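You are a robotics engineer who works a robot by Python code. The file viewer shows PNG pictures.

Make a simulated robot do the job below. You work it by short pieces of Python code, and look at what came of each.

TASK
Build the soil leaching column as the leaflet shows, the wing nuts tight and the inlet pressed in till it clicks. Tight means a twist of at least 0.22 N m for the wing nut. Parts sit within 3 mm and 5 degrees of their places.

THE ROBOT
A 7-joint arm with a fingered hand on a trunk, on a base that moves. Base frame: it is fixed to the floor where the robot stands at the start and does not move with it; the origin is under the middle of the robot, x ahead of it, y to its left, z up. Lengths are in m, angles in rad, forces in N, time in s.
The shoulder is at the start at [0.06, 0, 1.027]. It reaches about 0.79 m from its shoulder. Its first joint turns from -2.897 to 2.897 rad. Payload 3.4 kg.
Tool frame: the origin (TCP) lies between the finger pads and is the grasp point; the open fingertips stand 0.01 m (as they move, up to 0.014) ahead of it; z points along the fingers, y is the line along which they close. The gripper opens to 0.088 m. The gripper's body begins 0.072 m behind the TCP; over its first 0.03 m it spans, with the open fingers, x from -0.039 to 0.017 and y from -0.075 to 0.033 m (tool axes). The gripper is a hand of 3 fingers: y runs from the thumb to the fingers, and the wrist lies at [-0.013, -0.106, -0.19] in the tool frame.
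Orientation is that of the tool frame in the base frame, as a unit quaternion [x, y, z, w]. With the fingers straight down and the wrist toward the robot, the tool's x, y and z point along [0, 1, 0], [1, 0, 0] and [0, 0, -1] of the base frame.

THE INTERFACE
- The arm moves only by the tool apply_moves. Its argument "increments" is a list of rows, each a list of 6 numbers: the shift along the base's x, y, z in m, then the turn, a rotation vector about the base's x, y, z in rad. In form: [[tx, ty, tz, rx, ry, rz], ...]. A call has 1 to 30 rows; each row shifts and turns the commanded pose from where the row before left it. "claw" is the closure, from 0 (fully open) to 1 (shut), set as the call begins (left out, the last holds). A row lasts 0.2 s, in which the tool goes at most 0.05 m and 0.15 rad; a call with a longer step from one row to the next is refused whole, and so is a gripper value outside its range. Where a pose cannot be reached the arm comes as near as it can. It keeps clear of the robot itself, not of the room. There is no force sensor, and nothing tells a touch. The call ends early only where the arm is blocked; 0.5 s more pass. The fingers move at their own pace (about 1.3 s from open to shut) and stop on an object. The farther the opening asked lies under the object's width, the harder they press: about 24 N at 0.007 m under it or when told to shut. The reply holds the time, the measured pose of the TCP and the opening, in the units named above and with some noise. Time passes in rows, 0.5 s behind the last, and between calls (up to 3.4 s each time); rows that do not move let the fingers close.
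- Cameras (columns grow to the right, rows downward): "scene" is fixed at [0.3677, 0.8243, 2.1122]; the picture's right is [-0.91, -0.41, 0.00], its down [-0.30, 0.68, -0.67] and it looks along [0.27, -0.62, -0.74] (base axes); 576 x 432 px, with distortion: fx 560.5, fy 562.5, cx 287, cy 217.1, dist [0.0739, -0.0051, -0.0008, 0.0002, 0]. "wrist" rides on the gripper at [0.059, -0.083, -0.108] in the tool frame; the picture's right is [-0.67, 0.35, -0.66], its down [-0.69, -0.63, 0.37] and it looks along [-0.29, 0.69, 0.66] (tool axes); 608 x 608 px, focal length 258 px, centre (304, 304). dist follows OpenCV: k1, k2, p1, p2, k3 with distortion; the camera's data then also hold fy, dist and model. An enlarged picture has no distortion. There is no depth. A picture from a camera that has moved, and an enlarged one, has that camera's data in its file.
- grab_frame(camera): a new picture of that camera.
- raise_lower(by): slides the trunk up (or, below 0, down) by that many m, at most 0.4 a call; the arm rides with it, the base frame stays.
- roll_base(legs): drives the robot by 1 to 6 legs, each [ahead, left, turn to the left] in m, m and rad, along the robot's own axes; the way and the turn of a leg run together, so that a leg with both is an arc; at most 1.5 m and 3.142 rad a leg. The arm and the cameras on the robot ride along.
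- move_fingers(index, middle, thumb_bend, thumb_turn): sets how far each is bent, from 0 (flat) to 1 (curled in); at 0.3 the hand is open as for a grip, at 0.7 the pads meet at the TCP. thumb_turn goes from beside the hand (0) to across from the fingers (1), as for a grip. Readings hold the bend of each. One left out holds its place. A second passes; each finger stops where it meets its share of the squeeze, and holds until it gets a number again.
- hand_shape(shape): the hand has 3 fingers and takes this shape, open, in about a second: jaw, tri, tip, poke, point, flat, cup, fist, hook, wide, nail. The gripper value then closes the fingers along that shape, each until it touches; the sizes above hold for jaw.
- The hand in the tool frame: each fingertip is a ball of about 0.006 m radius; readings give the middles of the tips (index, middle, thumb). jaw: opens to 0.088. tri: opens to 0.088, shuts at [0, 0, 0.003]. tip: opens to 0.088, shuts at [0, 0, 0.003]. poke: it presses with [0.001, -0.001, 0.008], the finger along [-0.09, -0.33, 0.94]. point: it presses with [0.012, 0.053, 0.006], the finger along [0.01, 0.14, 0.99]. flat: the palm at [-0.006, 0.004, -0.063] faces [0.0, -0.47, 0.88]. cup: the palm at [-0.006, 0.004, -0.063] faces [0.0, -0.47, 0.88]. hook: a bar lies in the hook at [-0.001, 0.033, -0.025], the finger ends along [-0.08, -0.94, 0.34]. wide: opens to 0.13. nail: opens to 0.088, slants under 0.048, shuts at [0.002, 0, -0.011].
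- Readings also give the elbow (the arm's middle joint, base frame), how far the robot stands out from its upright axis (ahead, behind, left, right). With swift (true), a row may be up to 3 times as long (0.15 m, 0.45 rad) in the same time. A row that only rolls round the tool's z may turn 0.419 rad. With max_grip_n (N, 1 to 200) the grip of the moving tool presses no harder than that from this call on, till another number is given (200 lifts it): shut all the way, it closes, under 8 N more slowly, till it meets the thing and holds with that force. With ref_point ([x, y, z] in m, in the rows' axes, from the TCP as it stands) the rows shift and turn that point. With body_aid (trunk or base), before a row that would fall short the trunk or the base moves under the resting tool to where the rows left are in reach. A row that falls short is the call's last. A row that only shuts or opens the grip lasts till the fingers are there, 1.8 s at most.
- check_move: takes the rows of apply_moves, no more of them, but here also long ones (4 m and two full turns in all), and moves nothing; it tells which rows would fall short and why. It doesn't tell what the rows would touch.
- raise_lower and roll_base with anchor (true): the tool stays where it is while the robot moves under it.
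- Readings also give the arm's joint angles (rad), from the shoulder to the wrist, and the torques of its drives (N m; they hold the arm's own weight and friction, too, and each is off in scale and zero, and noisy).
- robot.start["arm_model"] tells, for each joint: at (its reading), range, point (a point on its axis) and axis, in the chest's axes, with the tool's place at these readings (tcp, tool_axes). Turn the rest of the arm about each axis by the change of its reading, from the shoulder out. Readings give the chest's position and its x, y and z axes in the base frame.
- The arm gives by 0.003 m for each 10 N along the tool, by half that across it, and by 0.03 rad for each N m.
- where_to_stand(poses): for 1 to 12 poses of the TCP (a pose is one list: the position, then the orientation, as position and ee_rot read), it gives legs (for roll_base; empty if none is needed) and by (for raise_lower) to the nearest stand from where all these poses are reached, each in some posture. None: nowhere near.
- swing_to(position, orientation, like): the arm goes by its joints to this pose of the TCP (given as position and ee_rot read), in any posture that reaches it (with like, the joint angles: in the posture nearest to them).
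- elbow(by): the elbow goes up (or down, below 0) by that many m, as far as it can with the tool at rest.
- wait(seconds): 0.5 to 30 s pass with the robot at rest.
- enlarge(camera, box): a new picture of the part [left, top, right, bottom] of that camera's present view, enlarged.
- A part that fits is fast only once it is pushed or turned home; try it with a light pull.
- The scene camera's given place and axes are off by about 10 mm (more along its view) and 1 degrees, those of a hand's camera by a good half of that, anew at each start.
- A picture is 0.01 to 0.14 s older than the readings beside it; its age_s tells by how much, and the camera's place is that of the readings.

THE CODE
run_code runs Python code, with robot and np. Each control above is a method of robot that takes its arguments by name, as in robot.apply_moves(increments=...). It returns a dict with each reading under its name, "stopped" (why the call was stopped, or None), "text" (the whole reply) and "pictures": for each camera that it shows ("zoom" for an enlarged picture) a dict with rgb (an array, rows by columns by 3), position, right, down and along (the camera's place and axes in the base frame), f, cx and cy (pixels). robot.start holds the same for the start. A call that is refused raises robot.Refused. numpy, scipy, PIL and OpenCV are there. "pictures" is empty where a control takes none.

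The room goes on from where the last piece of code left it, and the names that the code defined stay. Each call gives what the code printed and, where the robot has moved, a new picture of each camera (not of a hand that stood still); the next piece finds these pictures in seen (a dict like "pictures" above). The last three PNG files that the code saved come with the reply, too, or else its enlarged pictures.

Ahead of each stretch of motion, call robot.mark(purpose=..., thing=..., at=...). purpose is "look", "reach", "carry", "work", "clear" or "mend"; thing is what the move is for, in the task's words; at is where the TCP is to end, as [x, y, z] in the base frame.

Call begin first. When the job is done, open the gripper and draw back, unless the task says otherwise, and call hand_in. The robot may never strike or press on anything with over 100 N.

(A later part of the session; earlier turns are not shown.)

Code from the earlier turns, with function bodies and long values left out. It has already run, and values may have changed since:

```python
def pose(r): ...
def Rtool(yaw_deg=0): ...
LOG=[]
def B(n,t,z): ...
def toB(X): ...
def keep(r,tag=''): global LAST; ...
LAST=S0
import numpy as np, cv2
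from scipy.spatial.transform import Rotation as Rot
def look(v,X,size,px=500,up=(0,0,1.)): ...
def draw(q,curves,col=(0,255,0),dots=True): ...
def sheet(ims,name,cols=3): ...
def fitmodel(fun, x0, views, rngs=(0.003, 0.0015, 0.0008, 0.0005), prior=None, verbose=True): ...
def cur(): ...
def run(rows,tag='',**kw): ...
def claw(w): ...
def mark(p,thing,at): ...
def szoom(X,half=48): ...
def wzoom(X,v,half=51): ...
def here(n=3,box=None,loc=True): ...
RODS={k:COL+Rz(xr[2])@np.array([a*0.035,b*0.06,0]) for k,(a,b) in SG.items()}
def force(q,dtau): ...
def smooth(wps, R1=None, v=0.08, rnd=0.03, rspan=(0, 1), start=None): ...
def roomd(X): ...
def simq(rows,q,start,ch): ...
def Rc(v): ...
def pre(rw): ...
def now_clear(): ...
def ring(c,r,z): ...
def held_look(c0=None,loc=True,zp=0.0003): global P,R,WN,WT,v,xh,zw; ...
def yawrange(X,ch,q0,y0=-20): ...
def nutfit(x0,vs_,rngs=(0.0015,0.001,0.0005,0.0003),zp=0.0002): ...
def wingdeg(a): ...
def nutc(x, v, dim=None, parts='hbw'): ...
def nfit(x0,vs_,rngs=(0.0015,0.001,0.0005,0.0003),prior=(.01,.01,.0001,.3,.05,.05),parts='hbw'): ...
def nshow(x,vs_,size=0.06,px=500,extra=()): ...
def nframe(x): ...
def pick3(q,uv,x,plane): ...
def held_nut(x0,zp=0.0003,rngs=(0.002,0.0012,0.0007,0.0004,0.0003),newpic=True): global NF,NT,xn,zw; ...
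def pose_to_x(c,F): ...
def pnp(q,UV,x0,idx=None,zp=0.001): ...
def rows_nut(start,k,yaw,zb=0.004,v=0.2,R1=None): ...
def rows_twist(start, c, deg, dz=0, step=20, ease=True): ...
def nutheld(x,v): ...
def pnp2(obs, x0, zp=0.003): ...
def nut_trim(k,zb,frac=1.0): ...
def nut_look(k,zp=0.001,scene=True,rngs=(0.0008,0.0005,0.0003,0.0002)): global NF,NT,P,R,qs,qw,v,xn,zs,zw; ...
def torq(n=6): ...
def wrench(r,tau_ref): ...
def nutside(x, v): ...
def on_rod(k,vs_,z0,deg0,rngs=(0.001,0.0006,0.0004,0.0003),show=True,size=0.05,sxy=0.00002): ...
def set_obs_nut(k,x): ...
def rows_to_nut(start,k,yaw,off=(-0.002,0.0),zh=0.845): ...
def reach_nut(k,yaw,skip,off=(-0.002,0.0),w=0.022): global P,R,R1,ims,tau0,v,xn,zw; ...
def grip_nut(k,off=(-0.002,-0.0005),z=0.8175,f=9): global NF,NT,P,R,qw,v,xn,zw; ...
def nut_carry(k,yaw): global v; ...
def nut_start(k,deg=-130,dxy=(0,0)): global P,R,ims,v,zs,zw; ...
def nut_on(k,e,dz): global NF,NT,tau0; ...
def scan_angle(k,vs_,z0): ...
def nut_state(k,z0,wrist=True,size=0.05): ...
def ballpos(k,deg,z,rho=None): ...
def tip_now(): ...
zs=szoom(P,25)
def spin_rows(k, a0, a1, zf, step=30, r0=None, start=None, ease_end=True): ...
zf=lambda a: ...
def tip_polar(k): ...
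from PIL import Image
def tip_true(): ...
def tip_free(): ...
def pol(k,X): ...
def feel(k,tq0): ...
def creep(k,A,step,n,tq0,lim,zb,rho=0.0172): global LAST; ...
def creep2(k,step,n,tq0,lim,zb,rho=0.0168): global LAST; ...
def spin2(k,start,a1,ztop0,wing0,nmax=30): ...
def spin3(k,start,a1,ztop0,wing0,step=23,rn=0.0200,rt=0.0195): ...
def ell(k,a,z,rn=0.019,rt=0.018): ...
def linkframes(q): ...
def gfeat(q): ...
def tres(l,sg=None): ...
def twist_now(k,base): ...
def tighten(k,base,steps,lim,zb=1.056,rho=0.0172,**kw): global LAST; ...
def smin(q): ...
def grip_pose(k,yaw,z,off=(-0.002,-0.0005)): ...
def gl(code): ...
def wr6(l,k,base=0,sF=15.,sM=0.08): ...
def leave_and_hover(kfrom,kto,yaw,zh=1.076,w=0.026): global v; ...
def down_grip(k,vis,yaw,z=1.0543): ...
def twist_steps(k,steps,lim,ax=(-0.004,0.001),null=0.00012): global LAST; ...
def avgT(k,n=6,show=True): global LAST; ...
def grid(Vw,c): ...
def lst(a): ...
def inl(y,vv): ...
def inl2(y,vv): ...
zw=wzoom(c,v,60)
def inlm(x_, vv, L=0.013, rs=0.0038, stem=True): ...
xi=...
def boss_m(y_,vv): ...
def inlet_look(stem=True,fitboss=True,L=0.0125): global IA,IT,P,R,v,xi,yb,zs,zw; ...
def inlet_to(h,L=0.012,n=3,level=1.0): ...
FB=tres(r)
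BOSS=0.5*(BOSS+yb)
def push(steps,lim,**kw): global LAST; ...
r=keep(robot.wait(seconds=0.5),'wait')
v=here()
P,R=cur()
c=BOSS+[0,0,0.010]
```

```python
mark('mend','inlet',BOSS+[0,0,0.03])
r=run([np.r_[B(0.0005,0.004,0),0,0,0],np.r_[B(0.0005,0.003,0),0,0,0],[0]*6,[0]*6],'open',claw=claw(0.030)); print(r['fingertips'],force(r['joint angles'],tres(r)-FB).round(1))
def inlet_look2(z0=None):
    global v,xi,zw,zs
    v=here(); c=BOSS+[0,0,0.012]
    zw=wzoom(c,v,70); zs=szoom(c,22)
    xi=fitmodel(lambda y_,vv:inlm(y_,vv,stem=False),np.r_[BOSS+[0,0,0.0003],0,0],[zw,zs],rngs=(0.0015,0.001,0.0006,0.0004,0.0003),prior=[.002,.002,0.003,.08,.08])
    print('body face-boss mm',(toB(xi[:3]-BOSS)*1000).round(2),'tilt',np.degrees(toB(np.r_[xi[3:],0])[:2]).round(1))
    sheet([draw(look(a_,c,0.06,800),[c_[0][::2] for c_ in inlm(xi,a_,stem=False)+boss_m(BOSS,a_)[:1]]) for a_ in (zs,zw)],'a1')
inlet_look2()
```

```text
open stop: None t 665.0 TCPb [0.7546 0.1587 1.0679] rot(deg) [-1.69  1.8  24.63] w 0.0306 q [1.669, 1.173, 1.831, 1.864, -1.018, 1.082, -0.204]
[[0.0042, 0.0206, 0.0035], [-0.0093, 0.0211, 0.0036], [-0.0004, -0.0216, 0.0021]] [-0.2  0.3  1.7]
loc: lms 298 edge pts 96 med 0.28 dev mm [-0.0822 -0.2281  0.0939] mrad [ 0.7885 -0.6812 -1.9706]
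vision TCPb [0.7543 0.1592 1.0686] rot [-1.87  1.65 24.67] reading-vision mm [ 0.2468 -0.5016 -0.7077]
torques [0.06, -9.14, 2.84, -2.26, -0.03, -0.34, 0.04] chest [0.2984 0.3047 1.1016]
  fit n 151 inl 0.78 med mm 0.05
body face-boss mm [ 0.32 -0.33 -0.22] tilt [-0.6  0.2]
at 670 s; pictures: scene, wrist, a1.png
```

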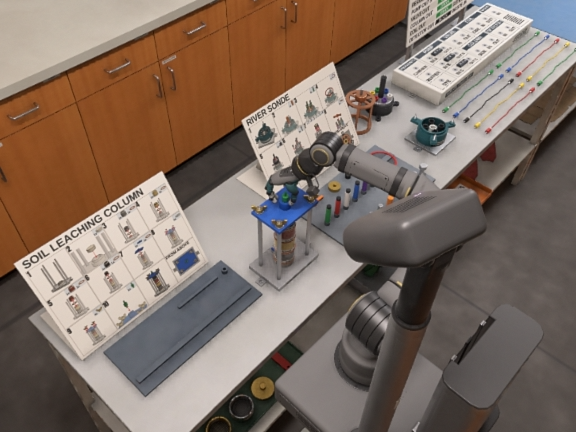

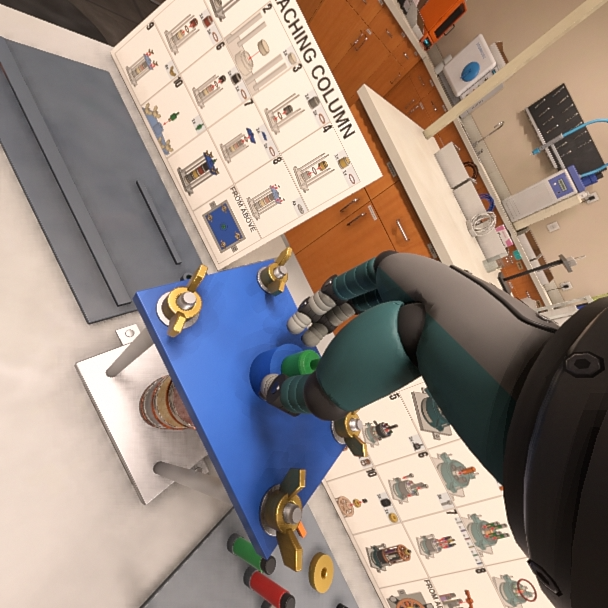

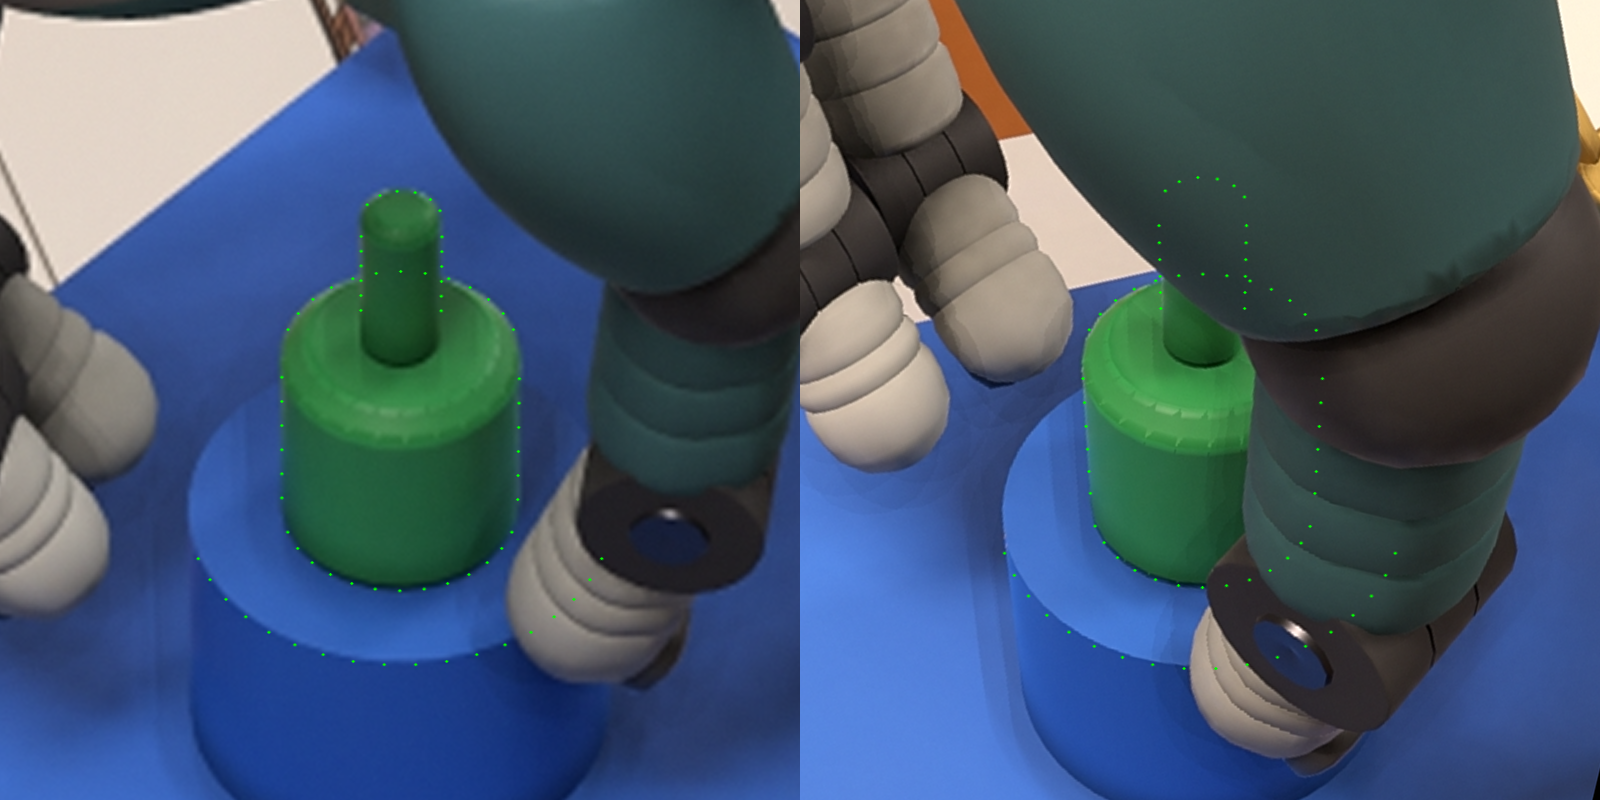

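```python
P,R=cur(); R2=Rtool(25)
g=np.r_[xi[:2],1.0920]-R2@[-0.0005,0,0]
d=g-B(0.7544,0.1590,1.0684); rv=Rot.from_matrix(R2@R.T).as_rotvec(); print(toB(d),np.degrees(rv))
rows=np.array([np.r_[d[:2]*b,d[2]*a,rv*a] for a,b in zip((0.2,0.35,0.3,0.15,0),(0.1,0.3,0.35,0.25,0))])
mark('reach','inlet',P+d)
r=run(rows,'rise'); print(force(r['joint angles'],tres(r)).round(1))
inlet_look2(); P,R=cur()
print('barb in tool',(R.T@(xi[:3]+[0,0,0.025]-P)*1000).round(1))
```

```text
[ 0.0004 -0.0088  0.0236] [ 1.6899 -1.805   0.3256]
rise stop: None t 671.1 TCPb [0.7558 0.1497 1.0921] rot(deg) [-0.04 -0.25 25.28] w 0.0302 q [1.672, 1.185, 1.873, 1.796, -0.965, 1.126, -0.258]
[ 0.2  0.5 -0.1]
loc: lms 323 edge pts 83 med 0.27 dev mm [-0.4958  0.2729 -1.5109] mrad [ 0.6546 -0.2902 -0.1459]
vision TCPb [0.7555 0.15   1.0921] rot [-0.21 -0.23 25.21] reading-vision mm [ 0.3212 -0.2609 -0.0225]
torques [0.44, -8.88, 3.61, -2.85, 0.13, -0.41, 0.01] chest [0.2986 0.3047 1.1016]
  fit n 211 inl 0.89 med mm 0.037
body face-boss mm [ 0.41 -0.46 -0.29] tilt [-0.1 -0. ]
barb in tool [-0.2 -0.5  5.2]
at 671 s; pictures: scene, wrist, a1.png
```

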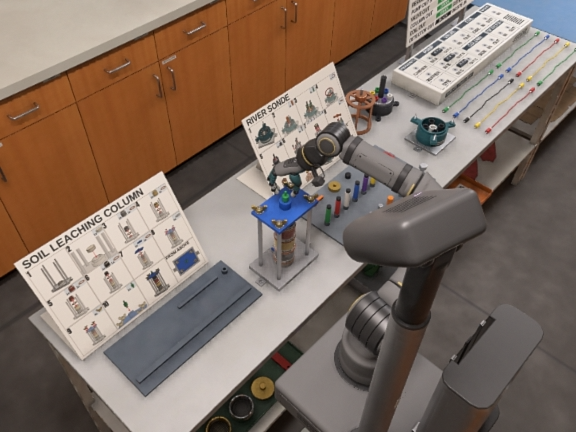

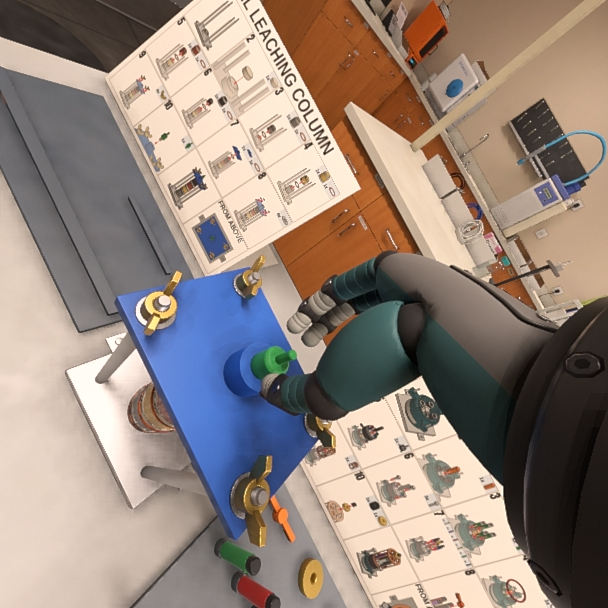

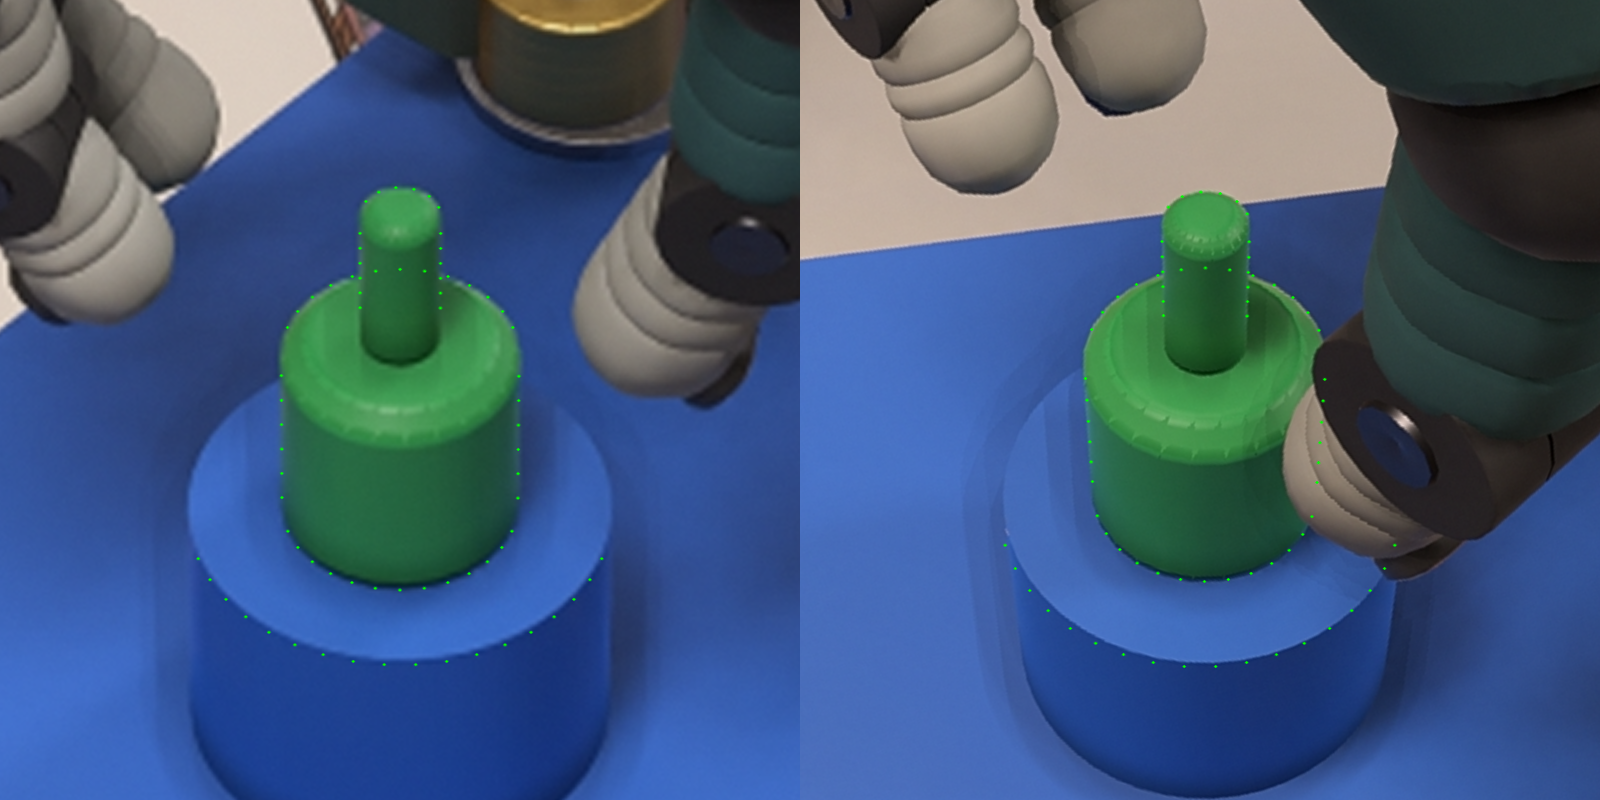

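```python
r=run([[0]*6],'pinch',claw=1.0,max_grip_n=6); print(r['fingertips'],force(r['joint angles'],tres(r)).round(1))
FB=tres(r)
mark('work','inlet',cur()[0]-[0,0,0.003])
def push2(steps,lim,side=8):
    global LAST
    for st_ in steps:
        rw=[[0,0,-s_,0,0,0] for s_ in np.atleast_1d(st_)]
        r=robot.apply_moves(increments=rw); LAST=r; LOG.append(('push',{k_:v_ for k_,v_ in r.items() if k_ not in('pictures','text')}))
        F=force(r['joint angles'],tres(r)-FB)
        print(toB(pose(r)[0]).round(4),'F',F.round(1),'w',r['width'],r['fingertips'],r['stopped'],r['time_s'])
        if abs(F[2])>lim or np.hypot(*F[:2])>side or r['stopped']: break
    return F
F=push2([[0.002,0.002],0.003,0.003,0.003,0.002],12)
v=here(); c=BOSS+[0,0,0.016]
Image.fromarray(np.hstack([look(szoom(c,24),c,0.07,800)['rgb'],look(wzoom(c,v,70),c,0.07,800)['rgb']])).save('a1.png')
```

```text
pinch stop: None t 672.8 TCPb [0.7555 0.1499 1.0918] rot(deg) [-0.04 -0.25 25.28] w 0.0004 q [1.672, 1.185, 1.873, 1.798, -0.965, 1.126, -0.257]
[[0.006, 0.0035, 0.005], [-0.0092, 0.0037, 0.0023], [0.0001, -0.0096, 0.0028]] [-0.5  0.5  0.1]
[0.7549 0.1502 1.09  ] F [-0.2 -0.4  4.3] w 0.0 [[0.0062, 0.0021, 0.0041], [-0.0095, 0.0016, 0.0018], [0.0001, -0.0096, 0.0028]] None 673.8
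[0.755  0.1499 1.0902] F [-0.7 -0.4  9.3] w 0.0 [[0.0062, 0.0006, 0.0027], [-0.0095, 0.0016, 0.0018], [-0.0003, -0.0078, 0.002]] None 674.5
[0.755  0.1501 1.09  ] F [ 0.4 -2.5 13.4] w 0.0 [[0.0062, 0.0006, 0.0027], [-0.0092, 0.0005, 0.0017], [-0.0002, -0.0092, 0.0024]] None 674.9
loc: lms 325 edge pts 82 med 0.28 dev mm [-0.7056  0.9383  0.1912] mrad [ 0.0906 -1.6294 -0.2069]
vision TCPb [0.7551 0.1508 1.0894] rot [ 0.2 -0.5 25.1] reading-vision mm [-0.0259 -0.7024  0.6201]
torques [0.5, -7.25, -0.63, 1.27, -0.51, 0.76, -0.09] chest [0.2974 0.3031 1.1028]
at 675 s; pictures: scene, wrist, a1.png
```

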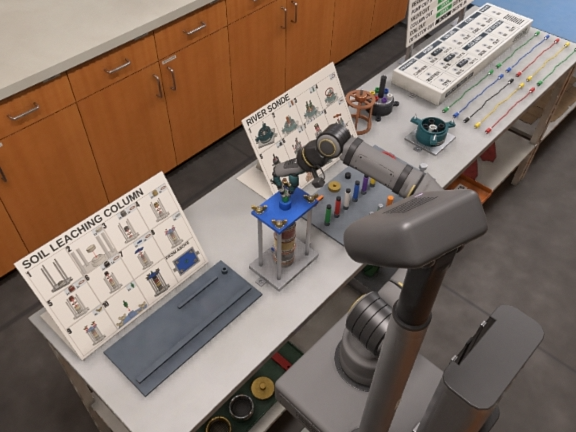

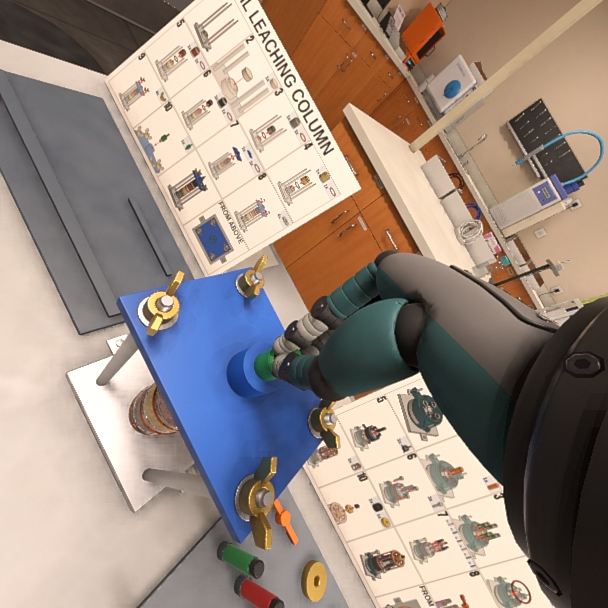

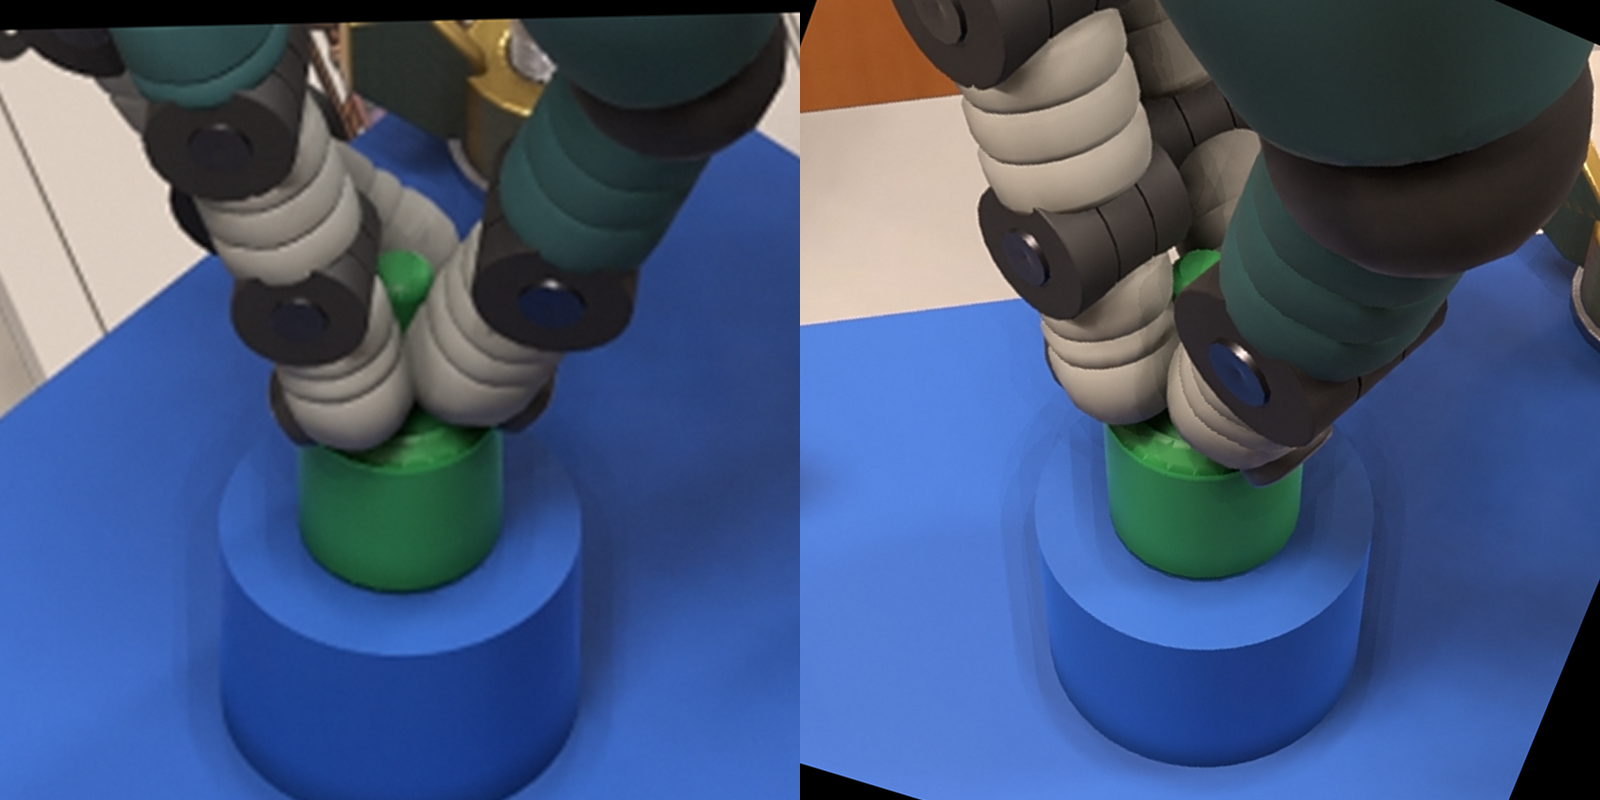

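```python
F=push2([0.003,0.0025,0.002],23)
npush=[l for t_,l in LOG if t_=='push']
v=here(); c=BOSS+[0,0,0.016]
Image.fromarray(np.hstack([look(szoom(c,24),c,0.07,800)['rgb'],look(wzoom(c,v,70),c,0.07,800)['rgb']])).save('a1.png')
```

```text
[0.7553 0.1505 1.0897] F [ 2.  -4.  18.6] w 0.0 [[0.0062, 0.0006, 0.0027], [-0.0092, 0.0005, 0.0017], [-0.0002, -0.0092, 0.0024]] None 675.3
[0.7553 0.1524 1.0886] F [ 1.  -5.4 23.2] w 0.0 [[0.0062, 0.0006, 0.0027], [-0.0092, 0.0005, 0.0017], [-0.0002, -0.0092, 0.0024]] None 675.8
loc: lms 325 edge pts 84 med 0.29 dev mm [ 0.2223  0.4644 -0.4185] mrad [ 1.4959 -0.2961  0.9857]
vision TCPb [0.7555 0.1515 1.0888] rot [ 0.16 -0.77 25.04] reading-vision mm [-0.297   0.8904 -0.2453]
torques [-0.88, -6.38, -3.75, 4.4, -0.7, 1.82, -0.16] chest [0.2958 0.3048 1.1029]
at 676 s; pictures: scene, wrist, a1.png
```

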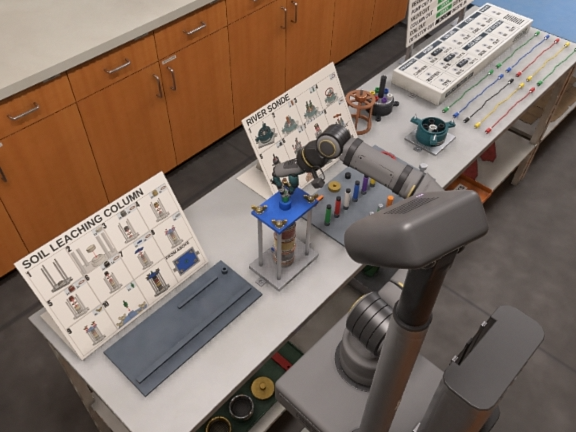

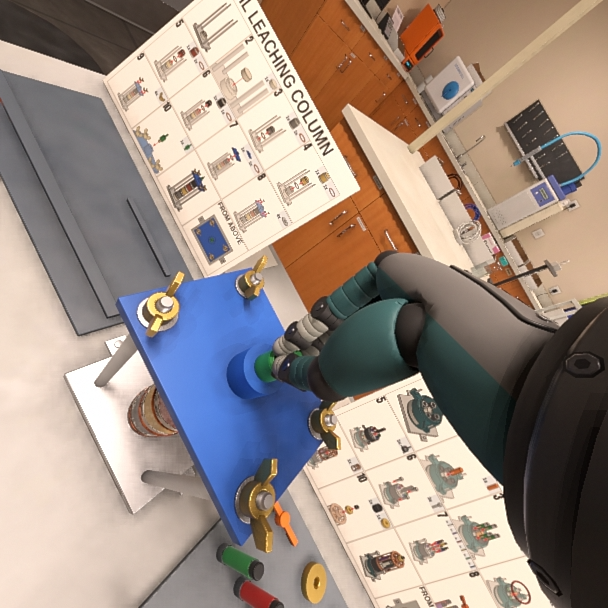

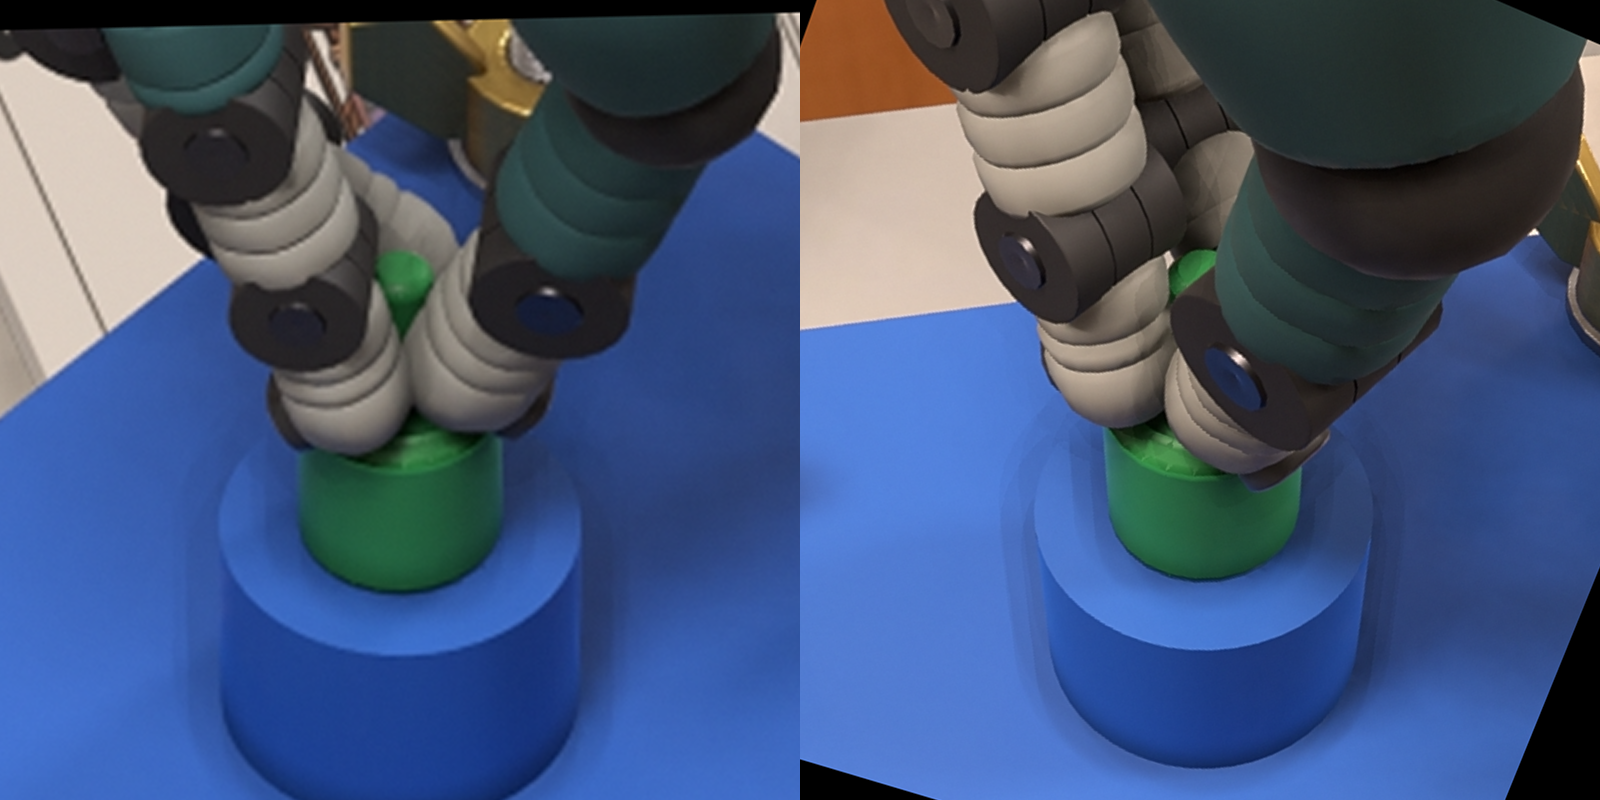

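```python
F=push2([[-0.003,-0.005,-0.004,-0.0015]],100,100)
for i in range(3):
    F=push2([-0.0015],100,100)
    if F[2]<-3: break
inlet_look2()
```

```text
[0.7543 0.1507 1.0904] F [-3.1  3.5 -1.7] w 0.0 [[0.0045, 0.0003, 0.0022], [-0.0084, 0.0021, 0.002], [-0.0002, -0.0092, 0.0024]] None 676.9
[0.7543 0.1508 1.0905] F [-2.2  3.3 -2.7] w 0.0 [[0.0043, 0.0006, 0.0029], [-0.0084, 0.0021, 0.002], [0.0003, -0.0091, 0.0026]] None 677.1
[0.7547 0.1523 1.0921] F [-3.2  3.9 -4.6] w 0.0 [[0.0051, 0.0007, 0.0032], [-0.0096, 0.0021, 0.003], [0.0003, -0.0091, 0.0026]] None 677.8
loc: lms 322 edge pts 81 med 0.3 dev mm [-0.768   0.2025  0.9581] mrad [ 0.4623  0.078  -0.024 ]
vision TCPb [0.7544 0.1513 1.0915] rot [ 0.25  0.06 25.22] reading-vision mm [0.2339 1.0296 0.5756]
torques [0.96, -10.36, 4.56, -5.53, -0.52, -1.5, -0.01] chest [0.2993 0.3031 1.1018]
  fit n 191 inl 0.63 med mm 0.085
body face-boss mm [ 0.31 -0.4  -0.12] tilt [0.1 0.2]
at 678 s; pictures: scene, wrist, a1.png
```

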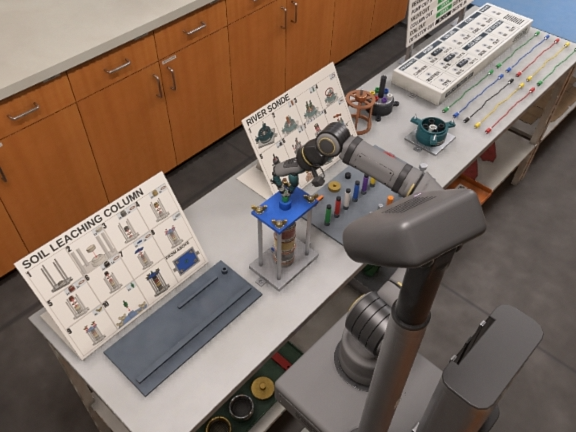

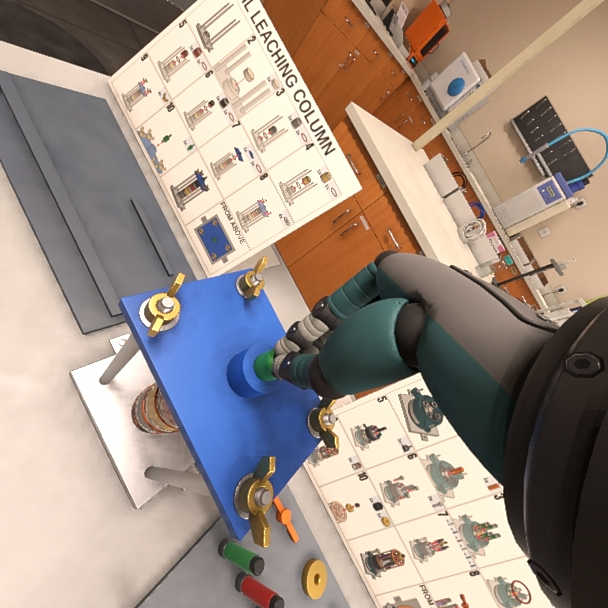

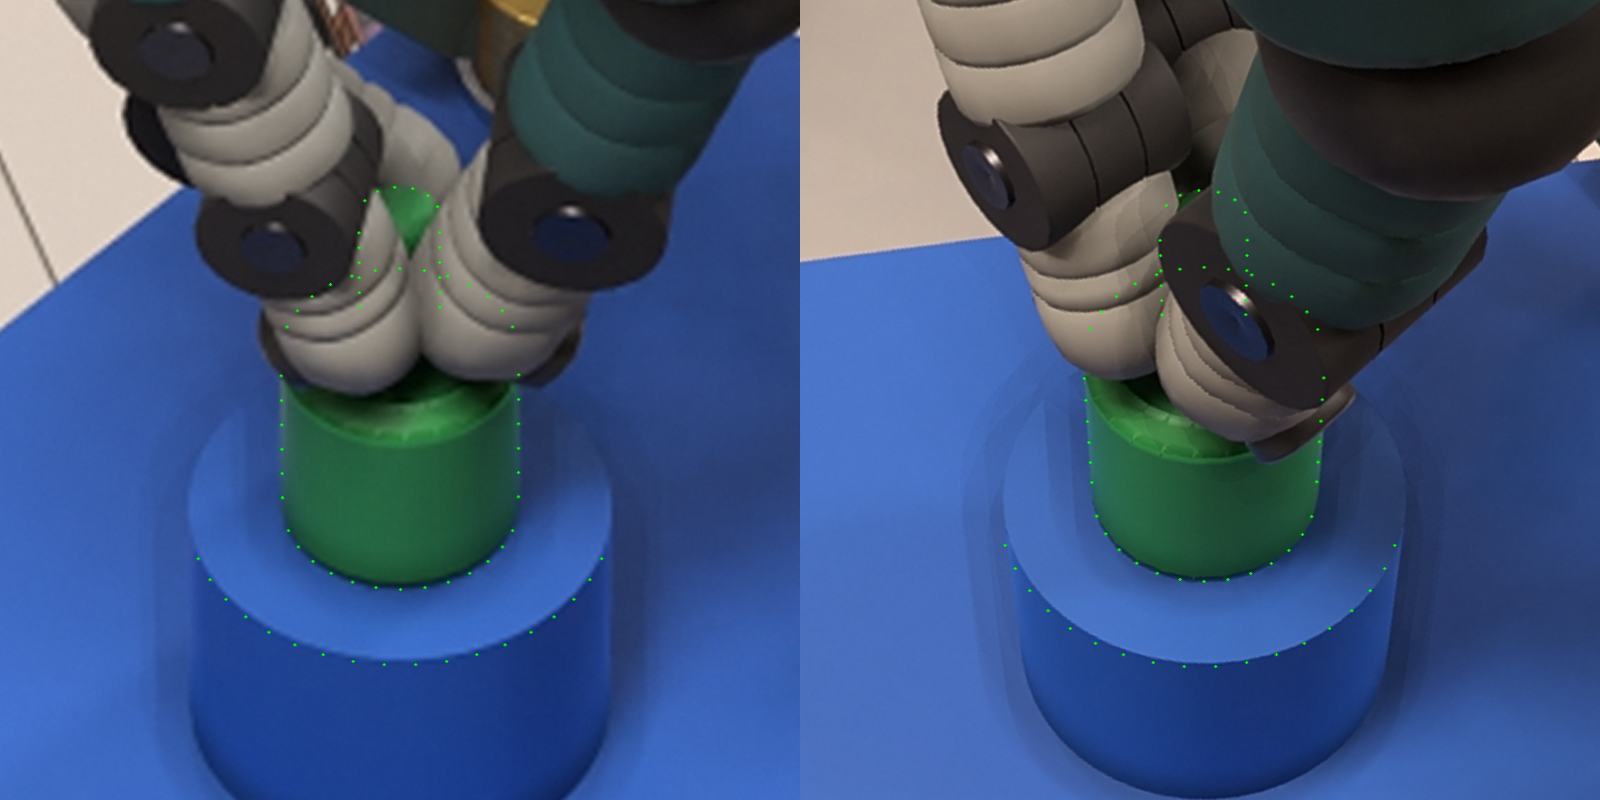

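```python
P,R=cur(); p=toB(P)
goal=B(0.69,0.10,1.19)
rows=smooth([B(p[0],p[1],1.125),goal],v=0.13,rnd=0.02)
print(pre(rows))
mark('clear','inlet',goal)
r=run([[0]*6,[0]*6,[0]*6],'open',claw=0.0,max_grip_n=200); print(r['fingertips'],force(r['joint angles'],tres(r)).round(1))
if r['width']>0.02:
    r=run(rows,'back')
inlet_look2()
c=B(0.755,0.15,0.95)
Image.fromarray(look(szoom(c,80),c,0.36,1000)['rgb']).save('a2.png')
```

```text
sim [ 1.81  1.14  2.1   1.6  -0.81  1.44 -0.39] 0.0 elbow [0.329 0.072 1.227] rows 9
  room: [('col', 46, 'thumb', 0), ('mat', 277, 'index', 0), ('top', 286, 'thumb', 0), ('apron', 286, 'thumb', 0), ('leaf', 286, 'middle', 0)]
every row is in reach
0.04566949392881404
open stop: None t 683.4 TCPb [0.756  0.1501 1.0929] rot(deg) [ 0.28 -0.2  25.12] w 0.0829 q [1.669, 1.178, 1.869, 1.787, -0.951, 1.126, -0.26]
[[0.0053, 0.0506, 0.0023], [-0.0096, 0.0498, 0.0034], [-0.0003, -0.0501, 0.0009]] [ 0.1  0.1 -0.2]
back stop: None t 685.7 TCPb [0.6913 0.0994 1.1907] rot(deg) [ 0.37 -0.27 25.12] w 0.0829 q [1.801, 1.131, 2.087, 1.578, -0.799, 1.436, -0.4]
loc: lms 338 edge pts 110 med 0.3 dev mm [ 0.5104 -1.7467  0.1296] mrad [-0.2311 -0.6201 -0.4168]
vision TCPb [0.6916 0.099  1.1907] rot [ 0.23 -0.21 25.14] reading-vision mm [-0.2931  0.3906 -0.0179]
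torques [0.63, -9.64, 3.27, -2.06, 0.17, -0.38, 0.03] chest [0.2986 0.3047 1.1007]
  fit n 220 inl 0.93 med mm 0.064
body face-boss mm [ 0.47 -0.46 -0.37] tilt [-0.3  0. ]
at 686 s; pictures: scene, wrist, a1.png, a2.png
```

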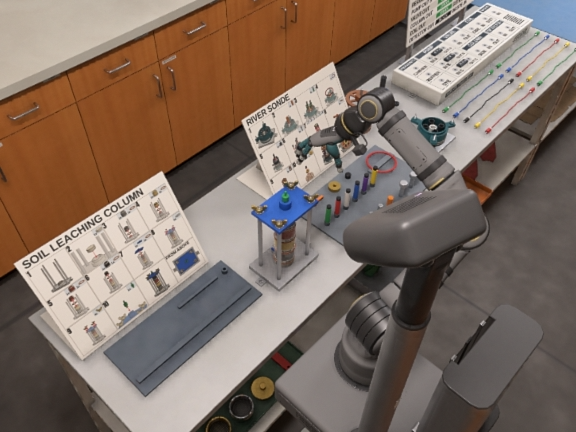

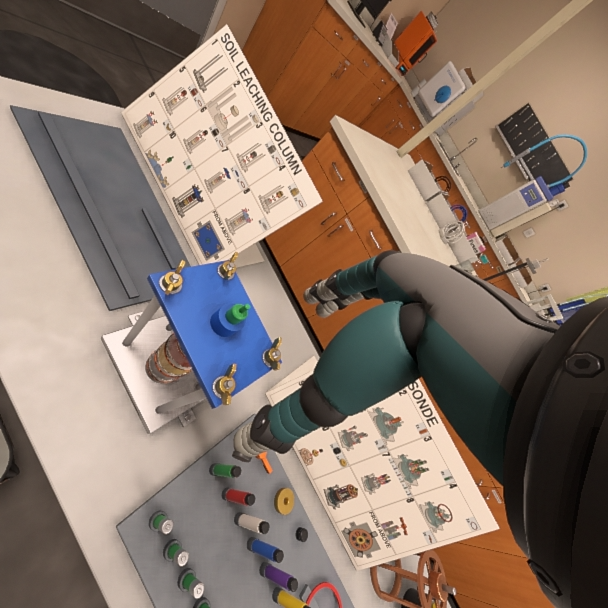

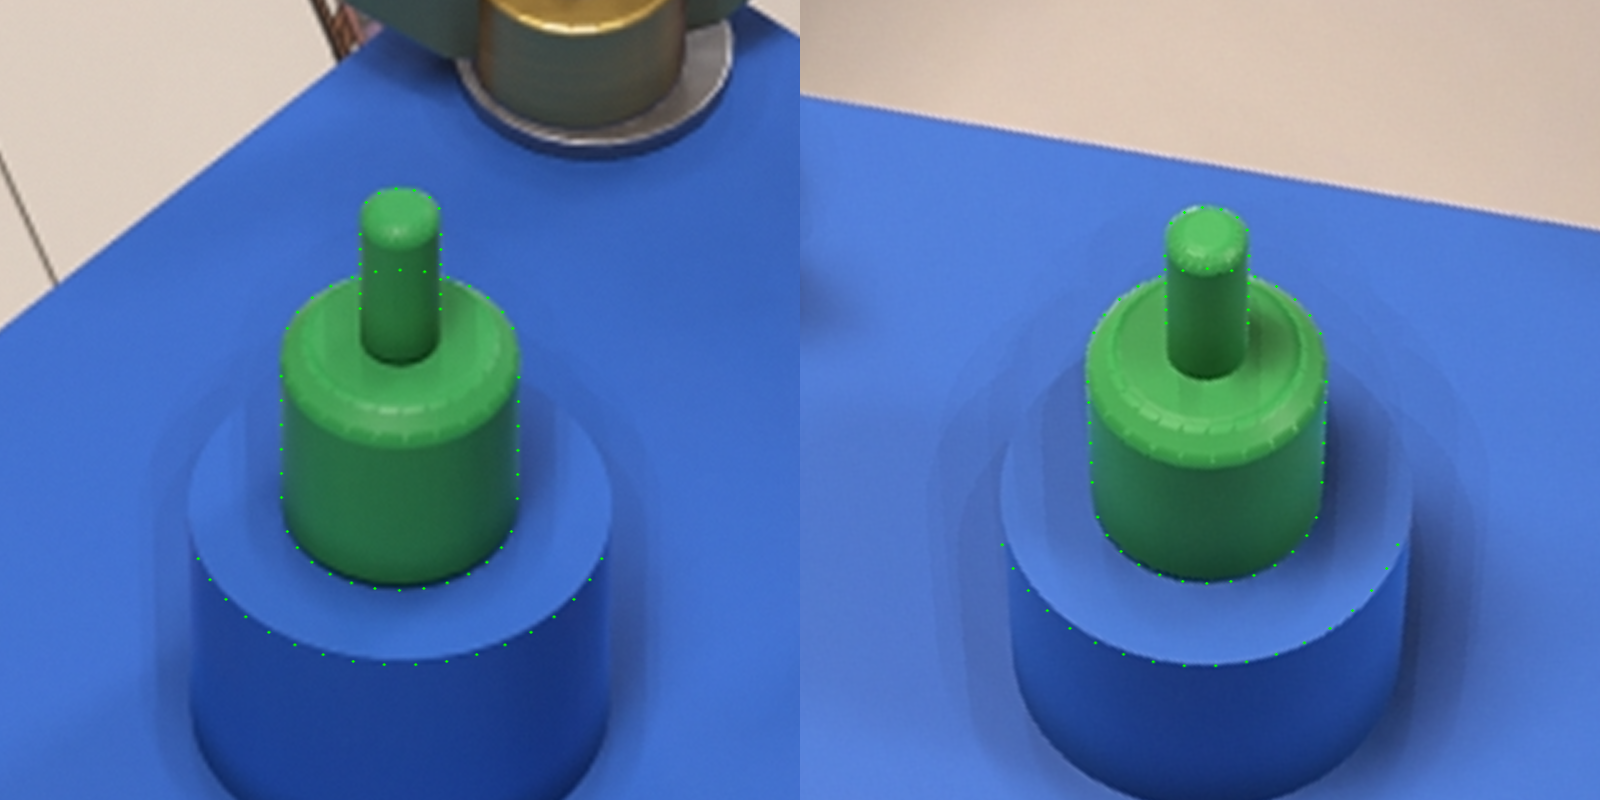

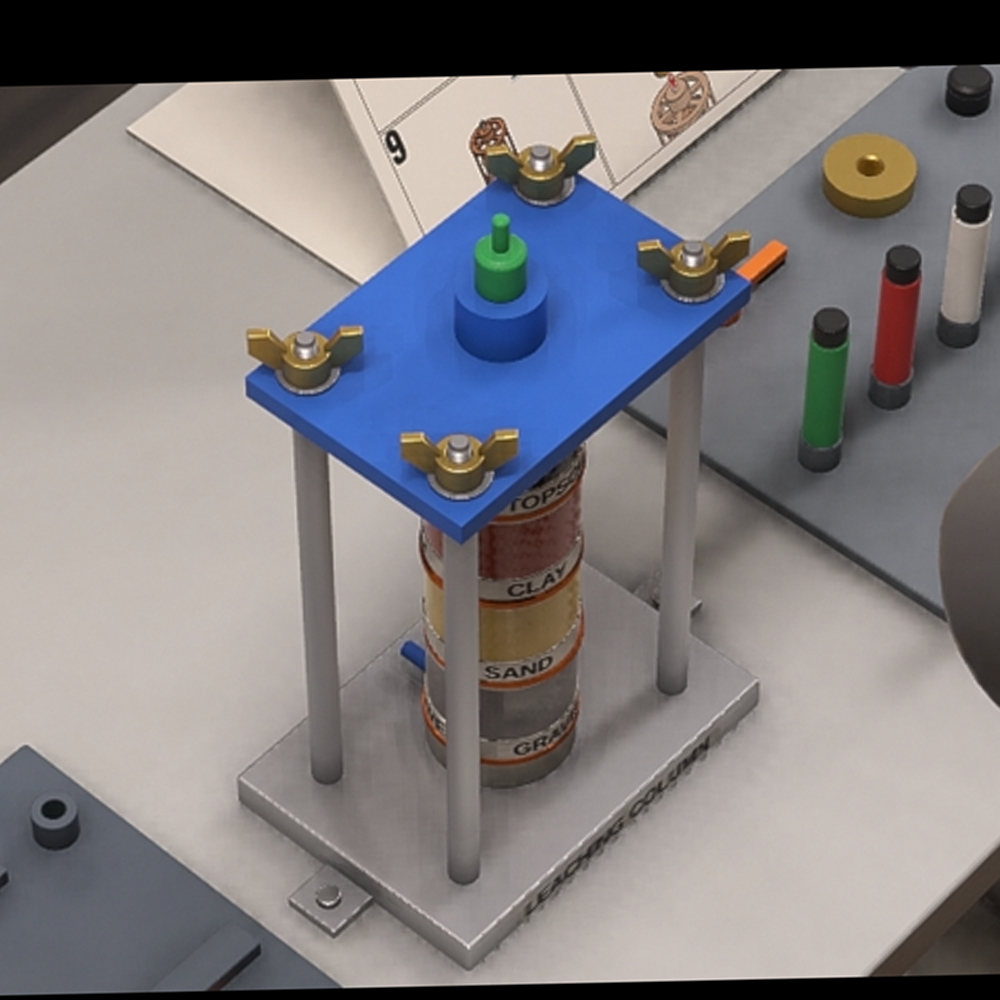

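```python
ims=[]
for kk,a in [('NL',44),('FL',45),('FR',52),('NR',50)]:
    c=RODS[kk]+[0,0,1.0528]
    x,im_=on_rod(kk,[szoom(c,30),wzoom(c,v,30)],1.0528,a); ims.append(im_[0])
Image.fromarray(np.hstack([i if isinstance(i,np.ndarray) else i['rgb'] for i in ims])).resize((1800,450)).save('a1.png')
s0=robot.start['pictures']['scene']['rgb']; s1=robot.grab_frame(camera='scene')['pictures']['scene']['rgb']
Image.fromarray(np.hstack([s0,s1])).resize((1728,648),Image.LANCZOS).save('a2.png')
```

```text
fit n 387 inl 0.66 med mm 0.097
NL top z 1.0526 wing 44.7 xy mm [ 0.19 -0.17]
  fit n 382 inl 0.6 med mm 0.124
FL top z 1.0525 wing 44.5 xy mm [ 0.24 -0.1 ]
  fit n 394 inl 0.48 med mm 0.157
FR top z 1.0533 wing 51.8 xy mm [-0.09 -0.04]
  fit n 391 inl 0.62 med mm 0.115
NR top z 1.0526 wing 50.1 xy mm [ 0.24 -0.28]
at 686 s; pictures: a1.png, a2.png
```

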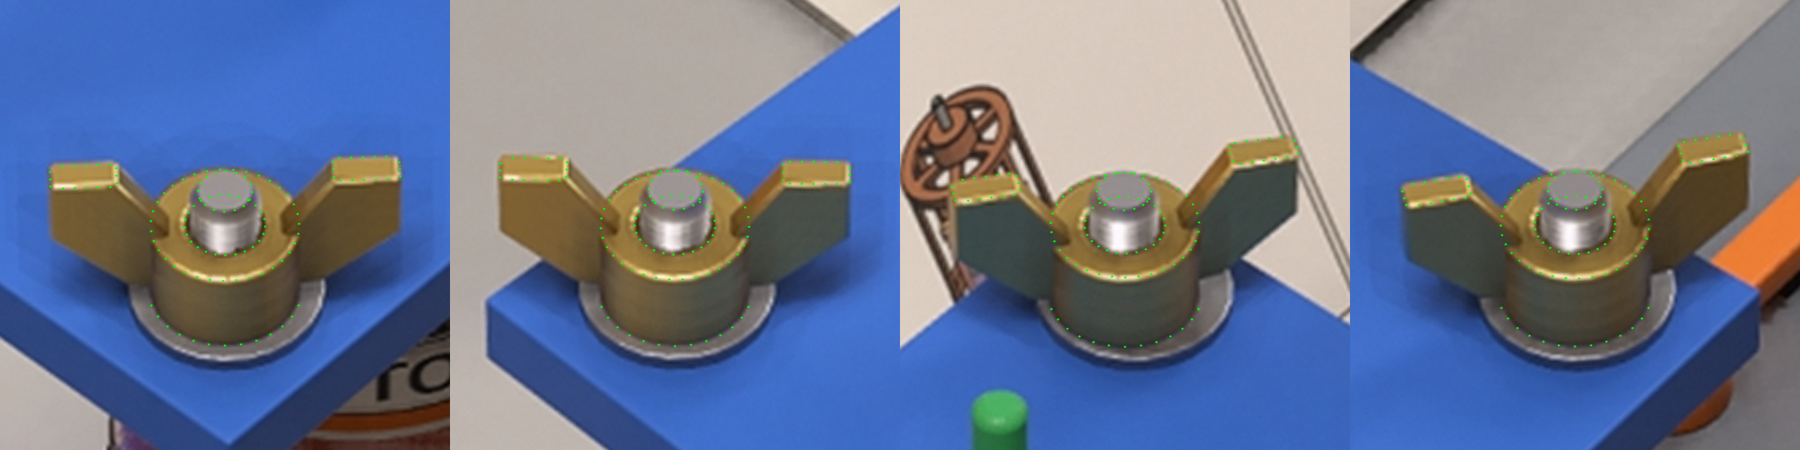

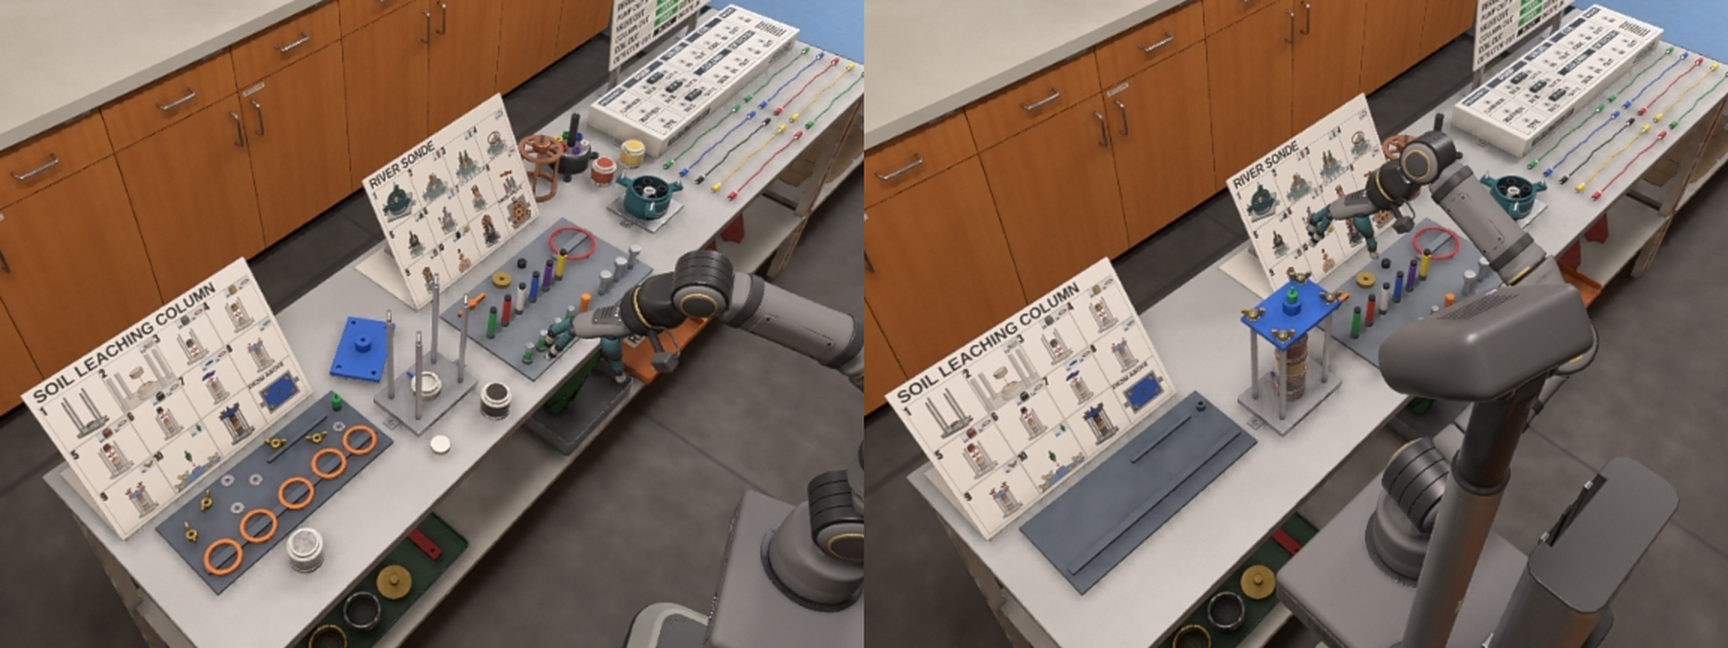

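Request:
hand_in()

```text
Handed in.
```

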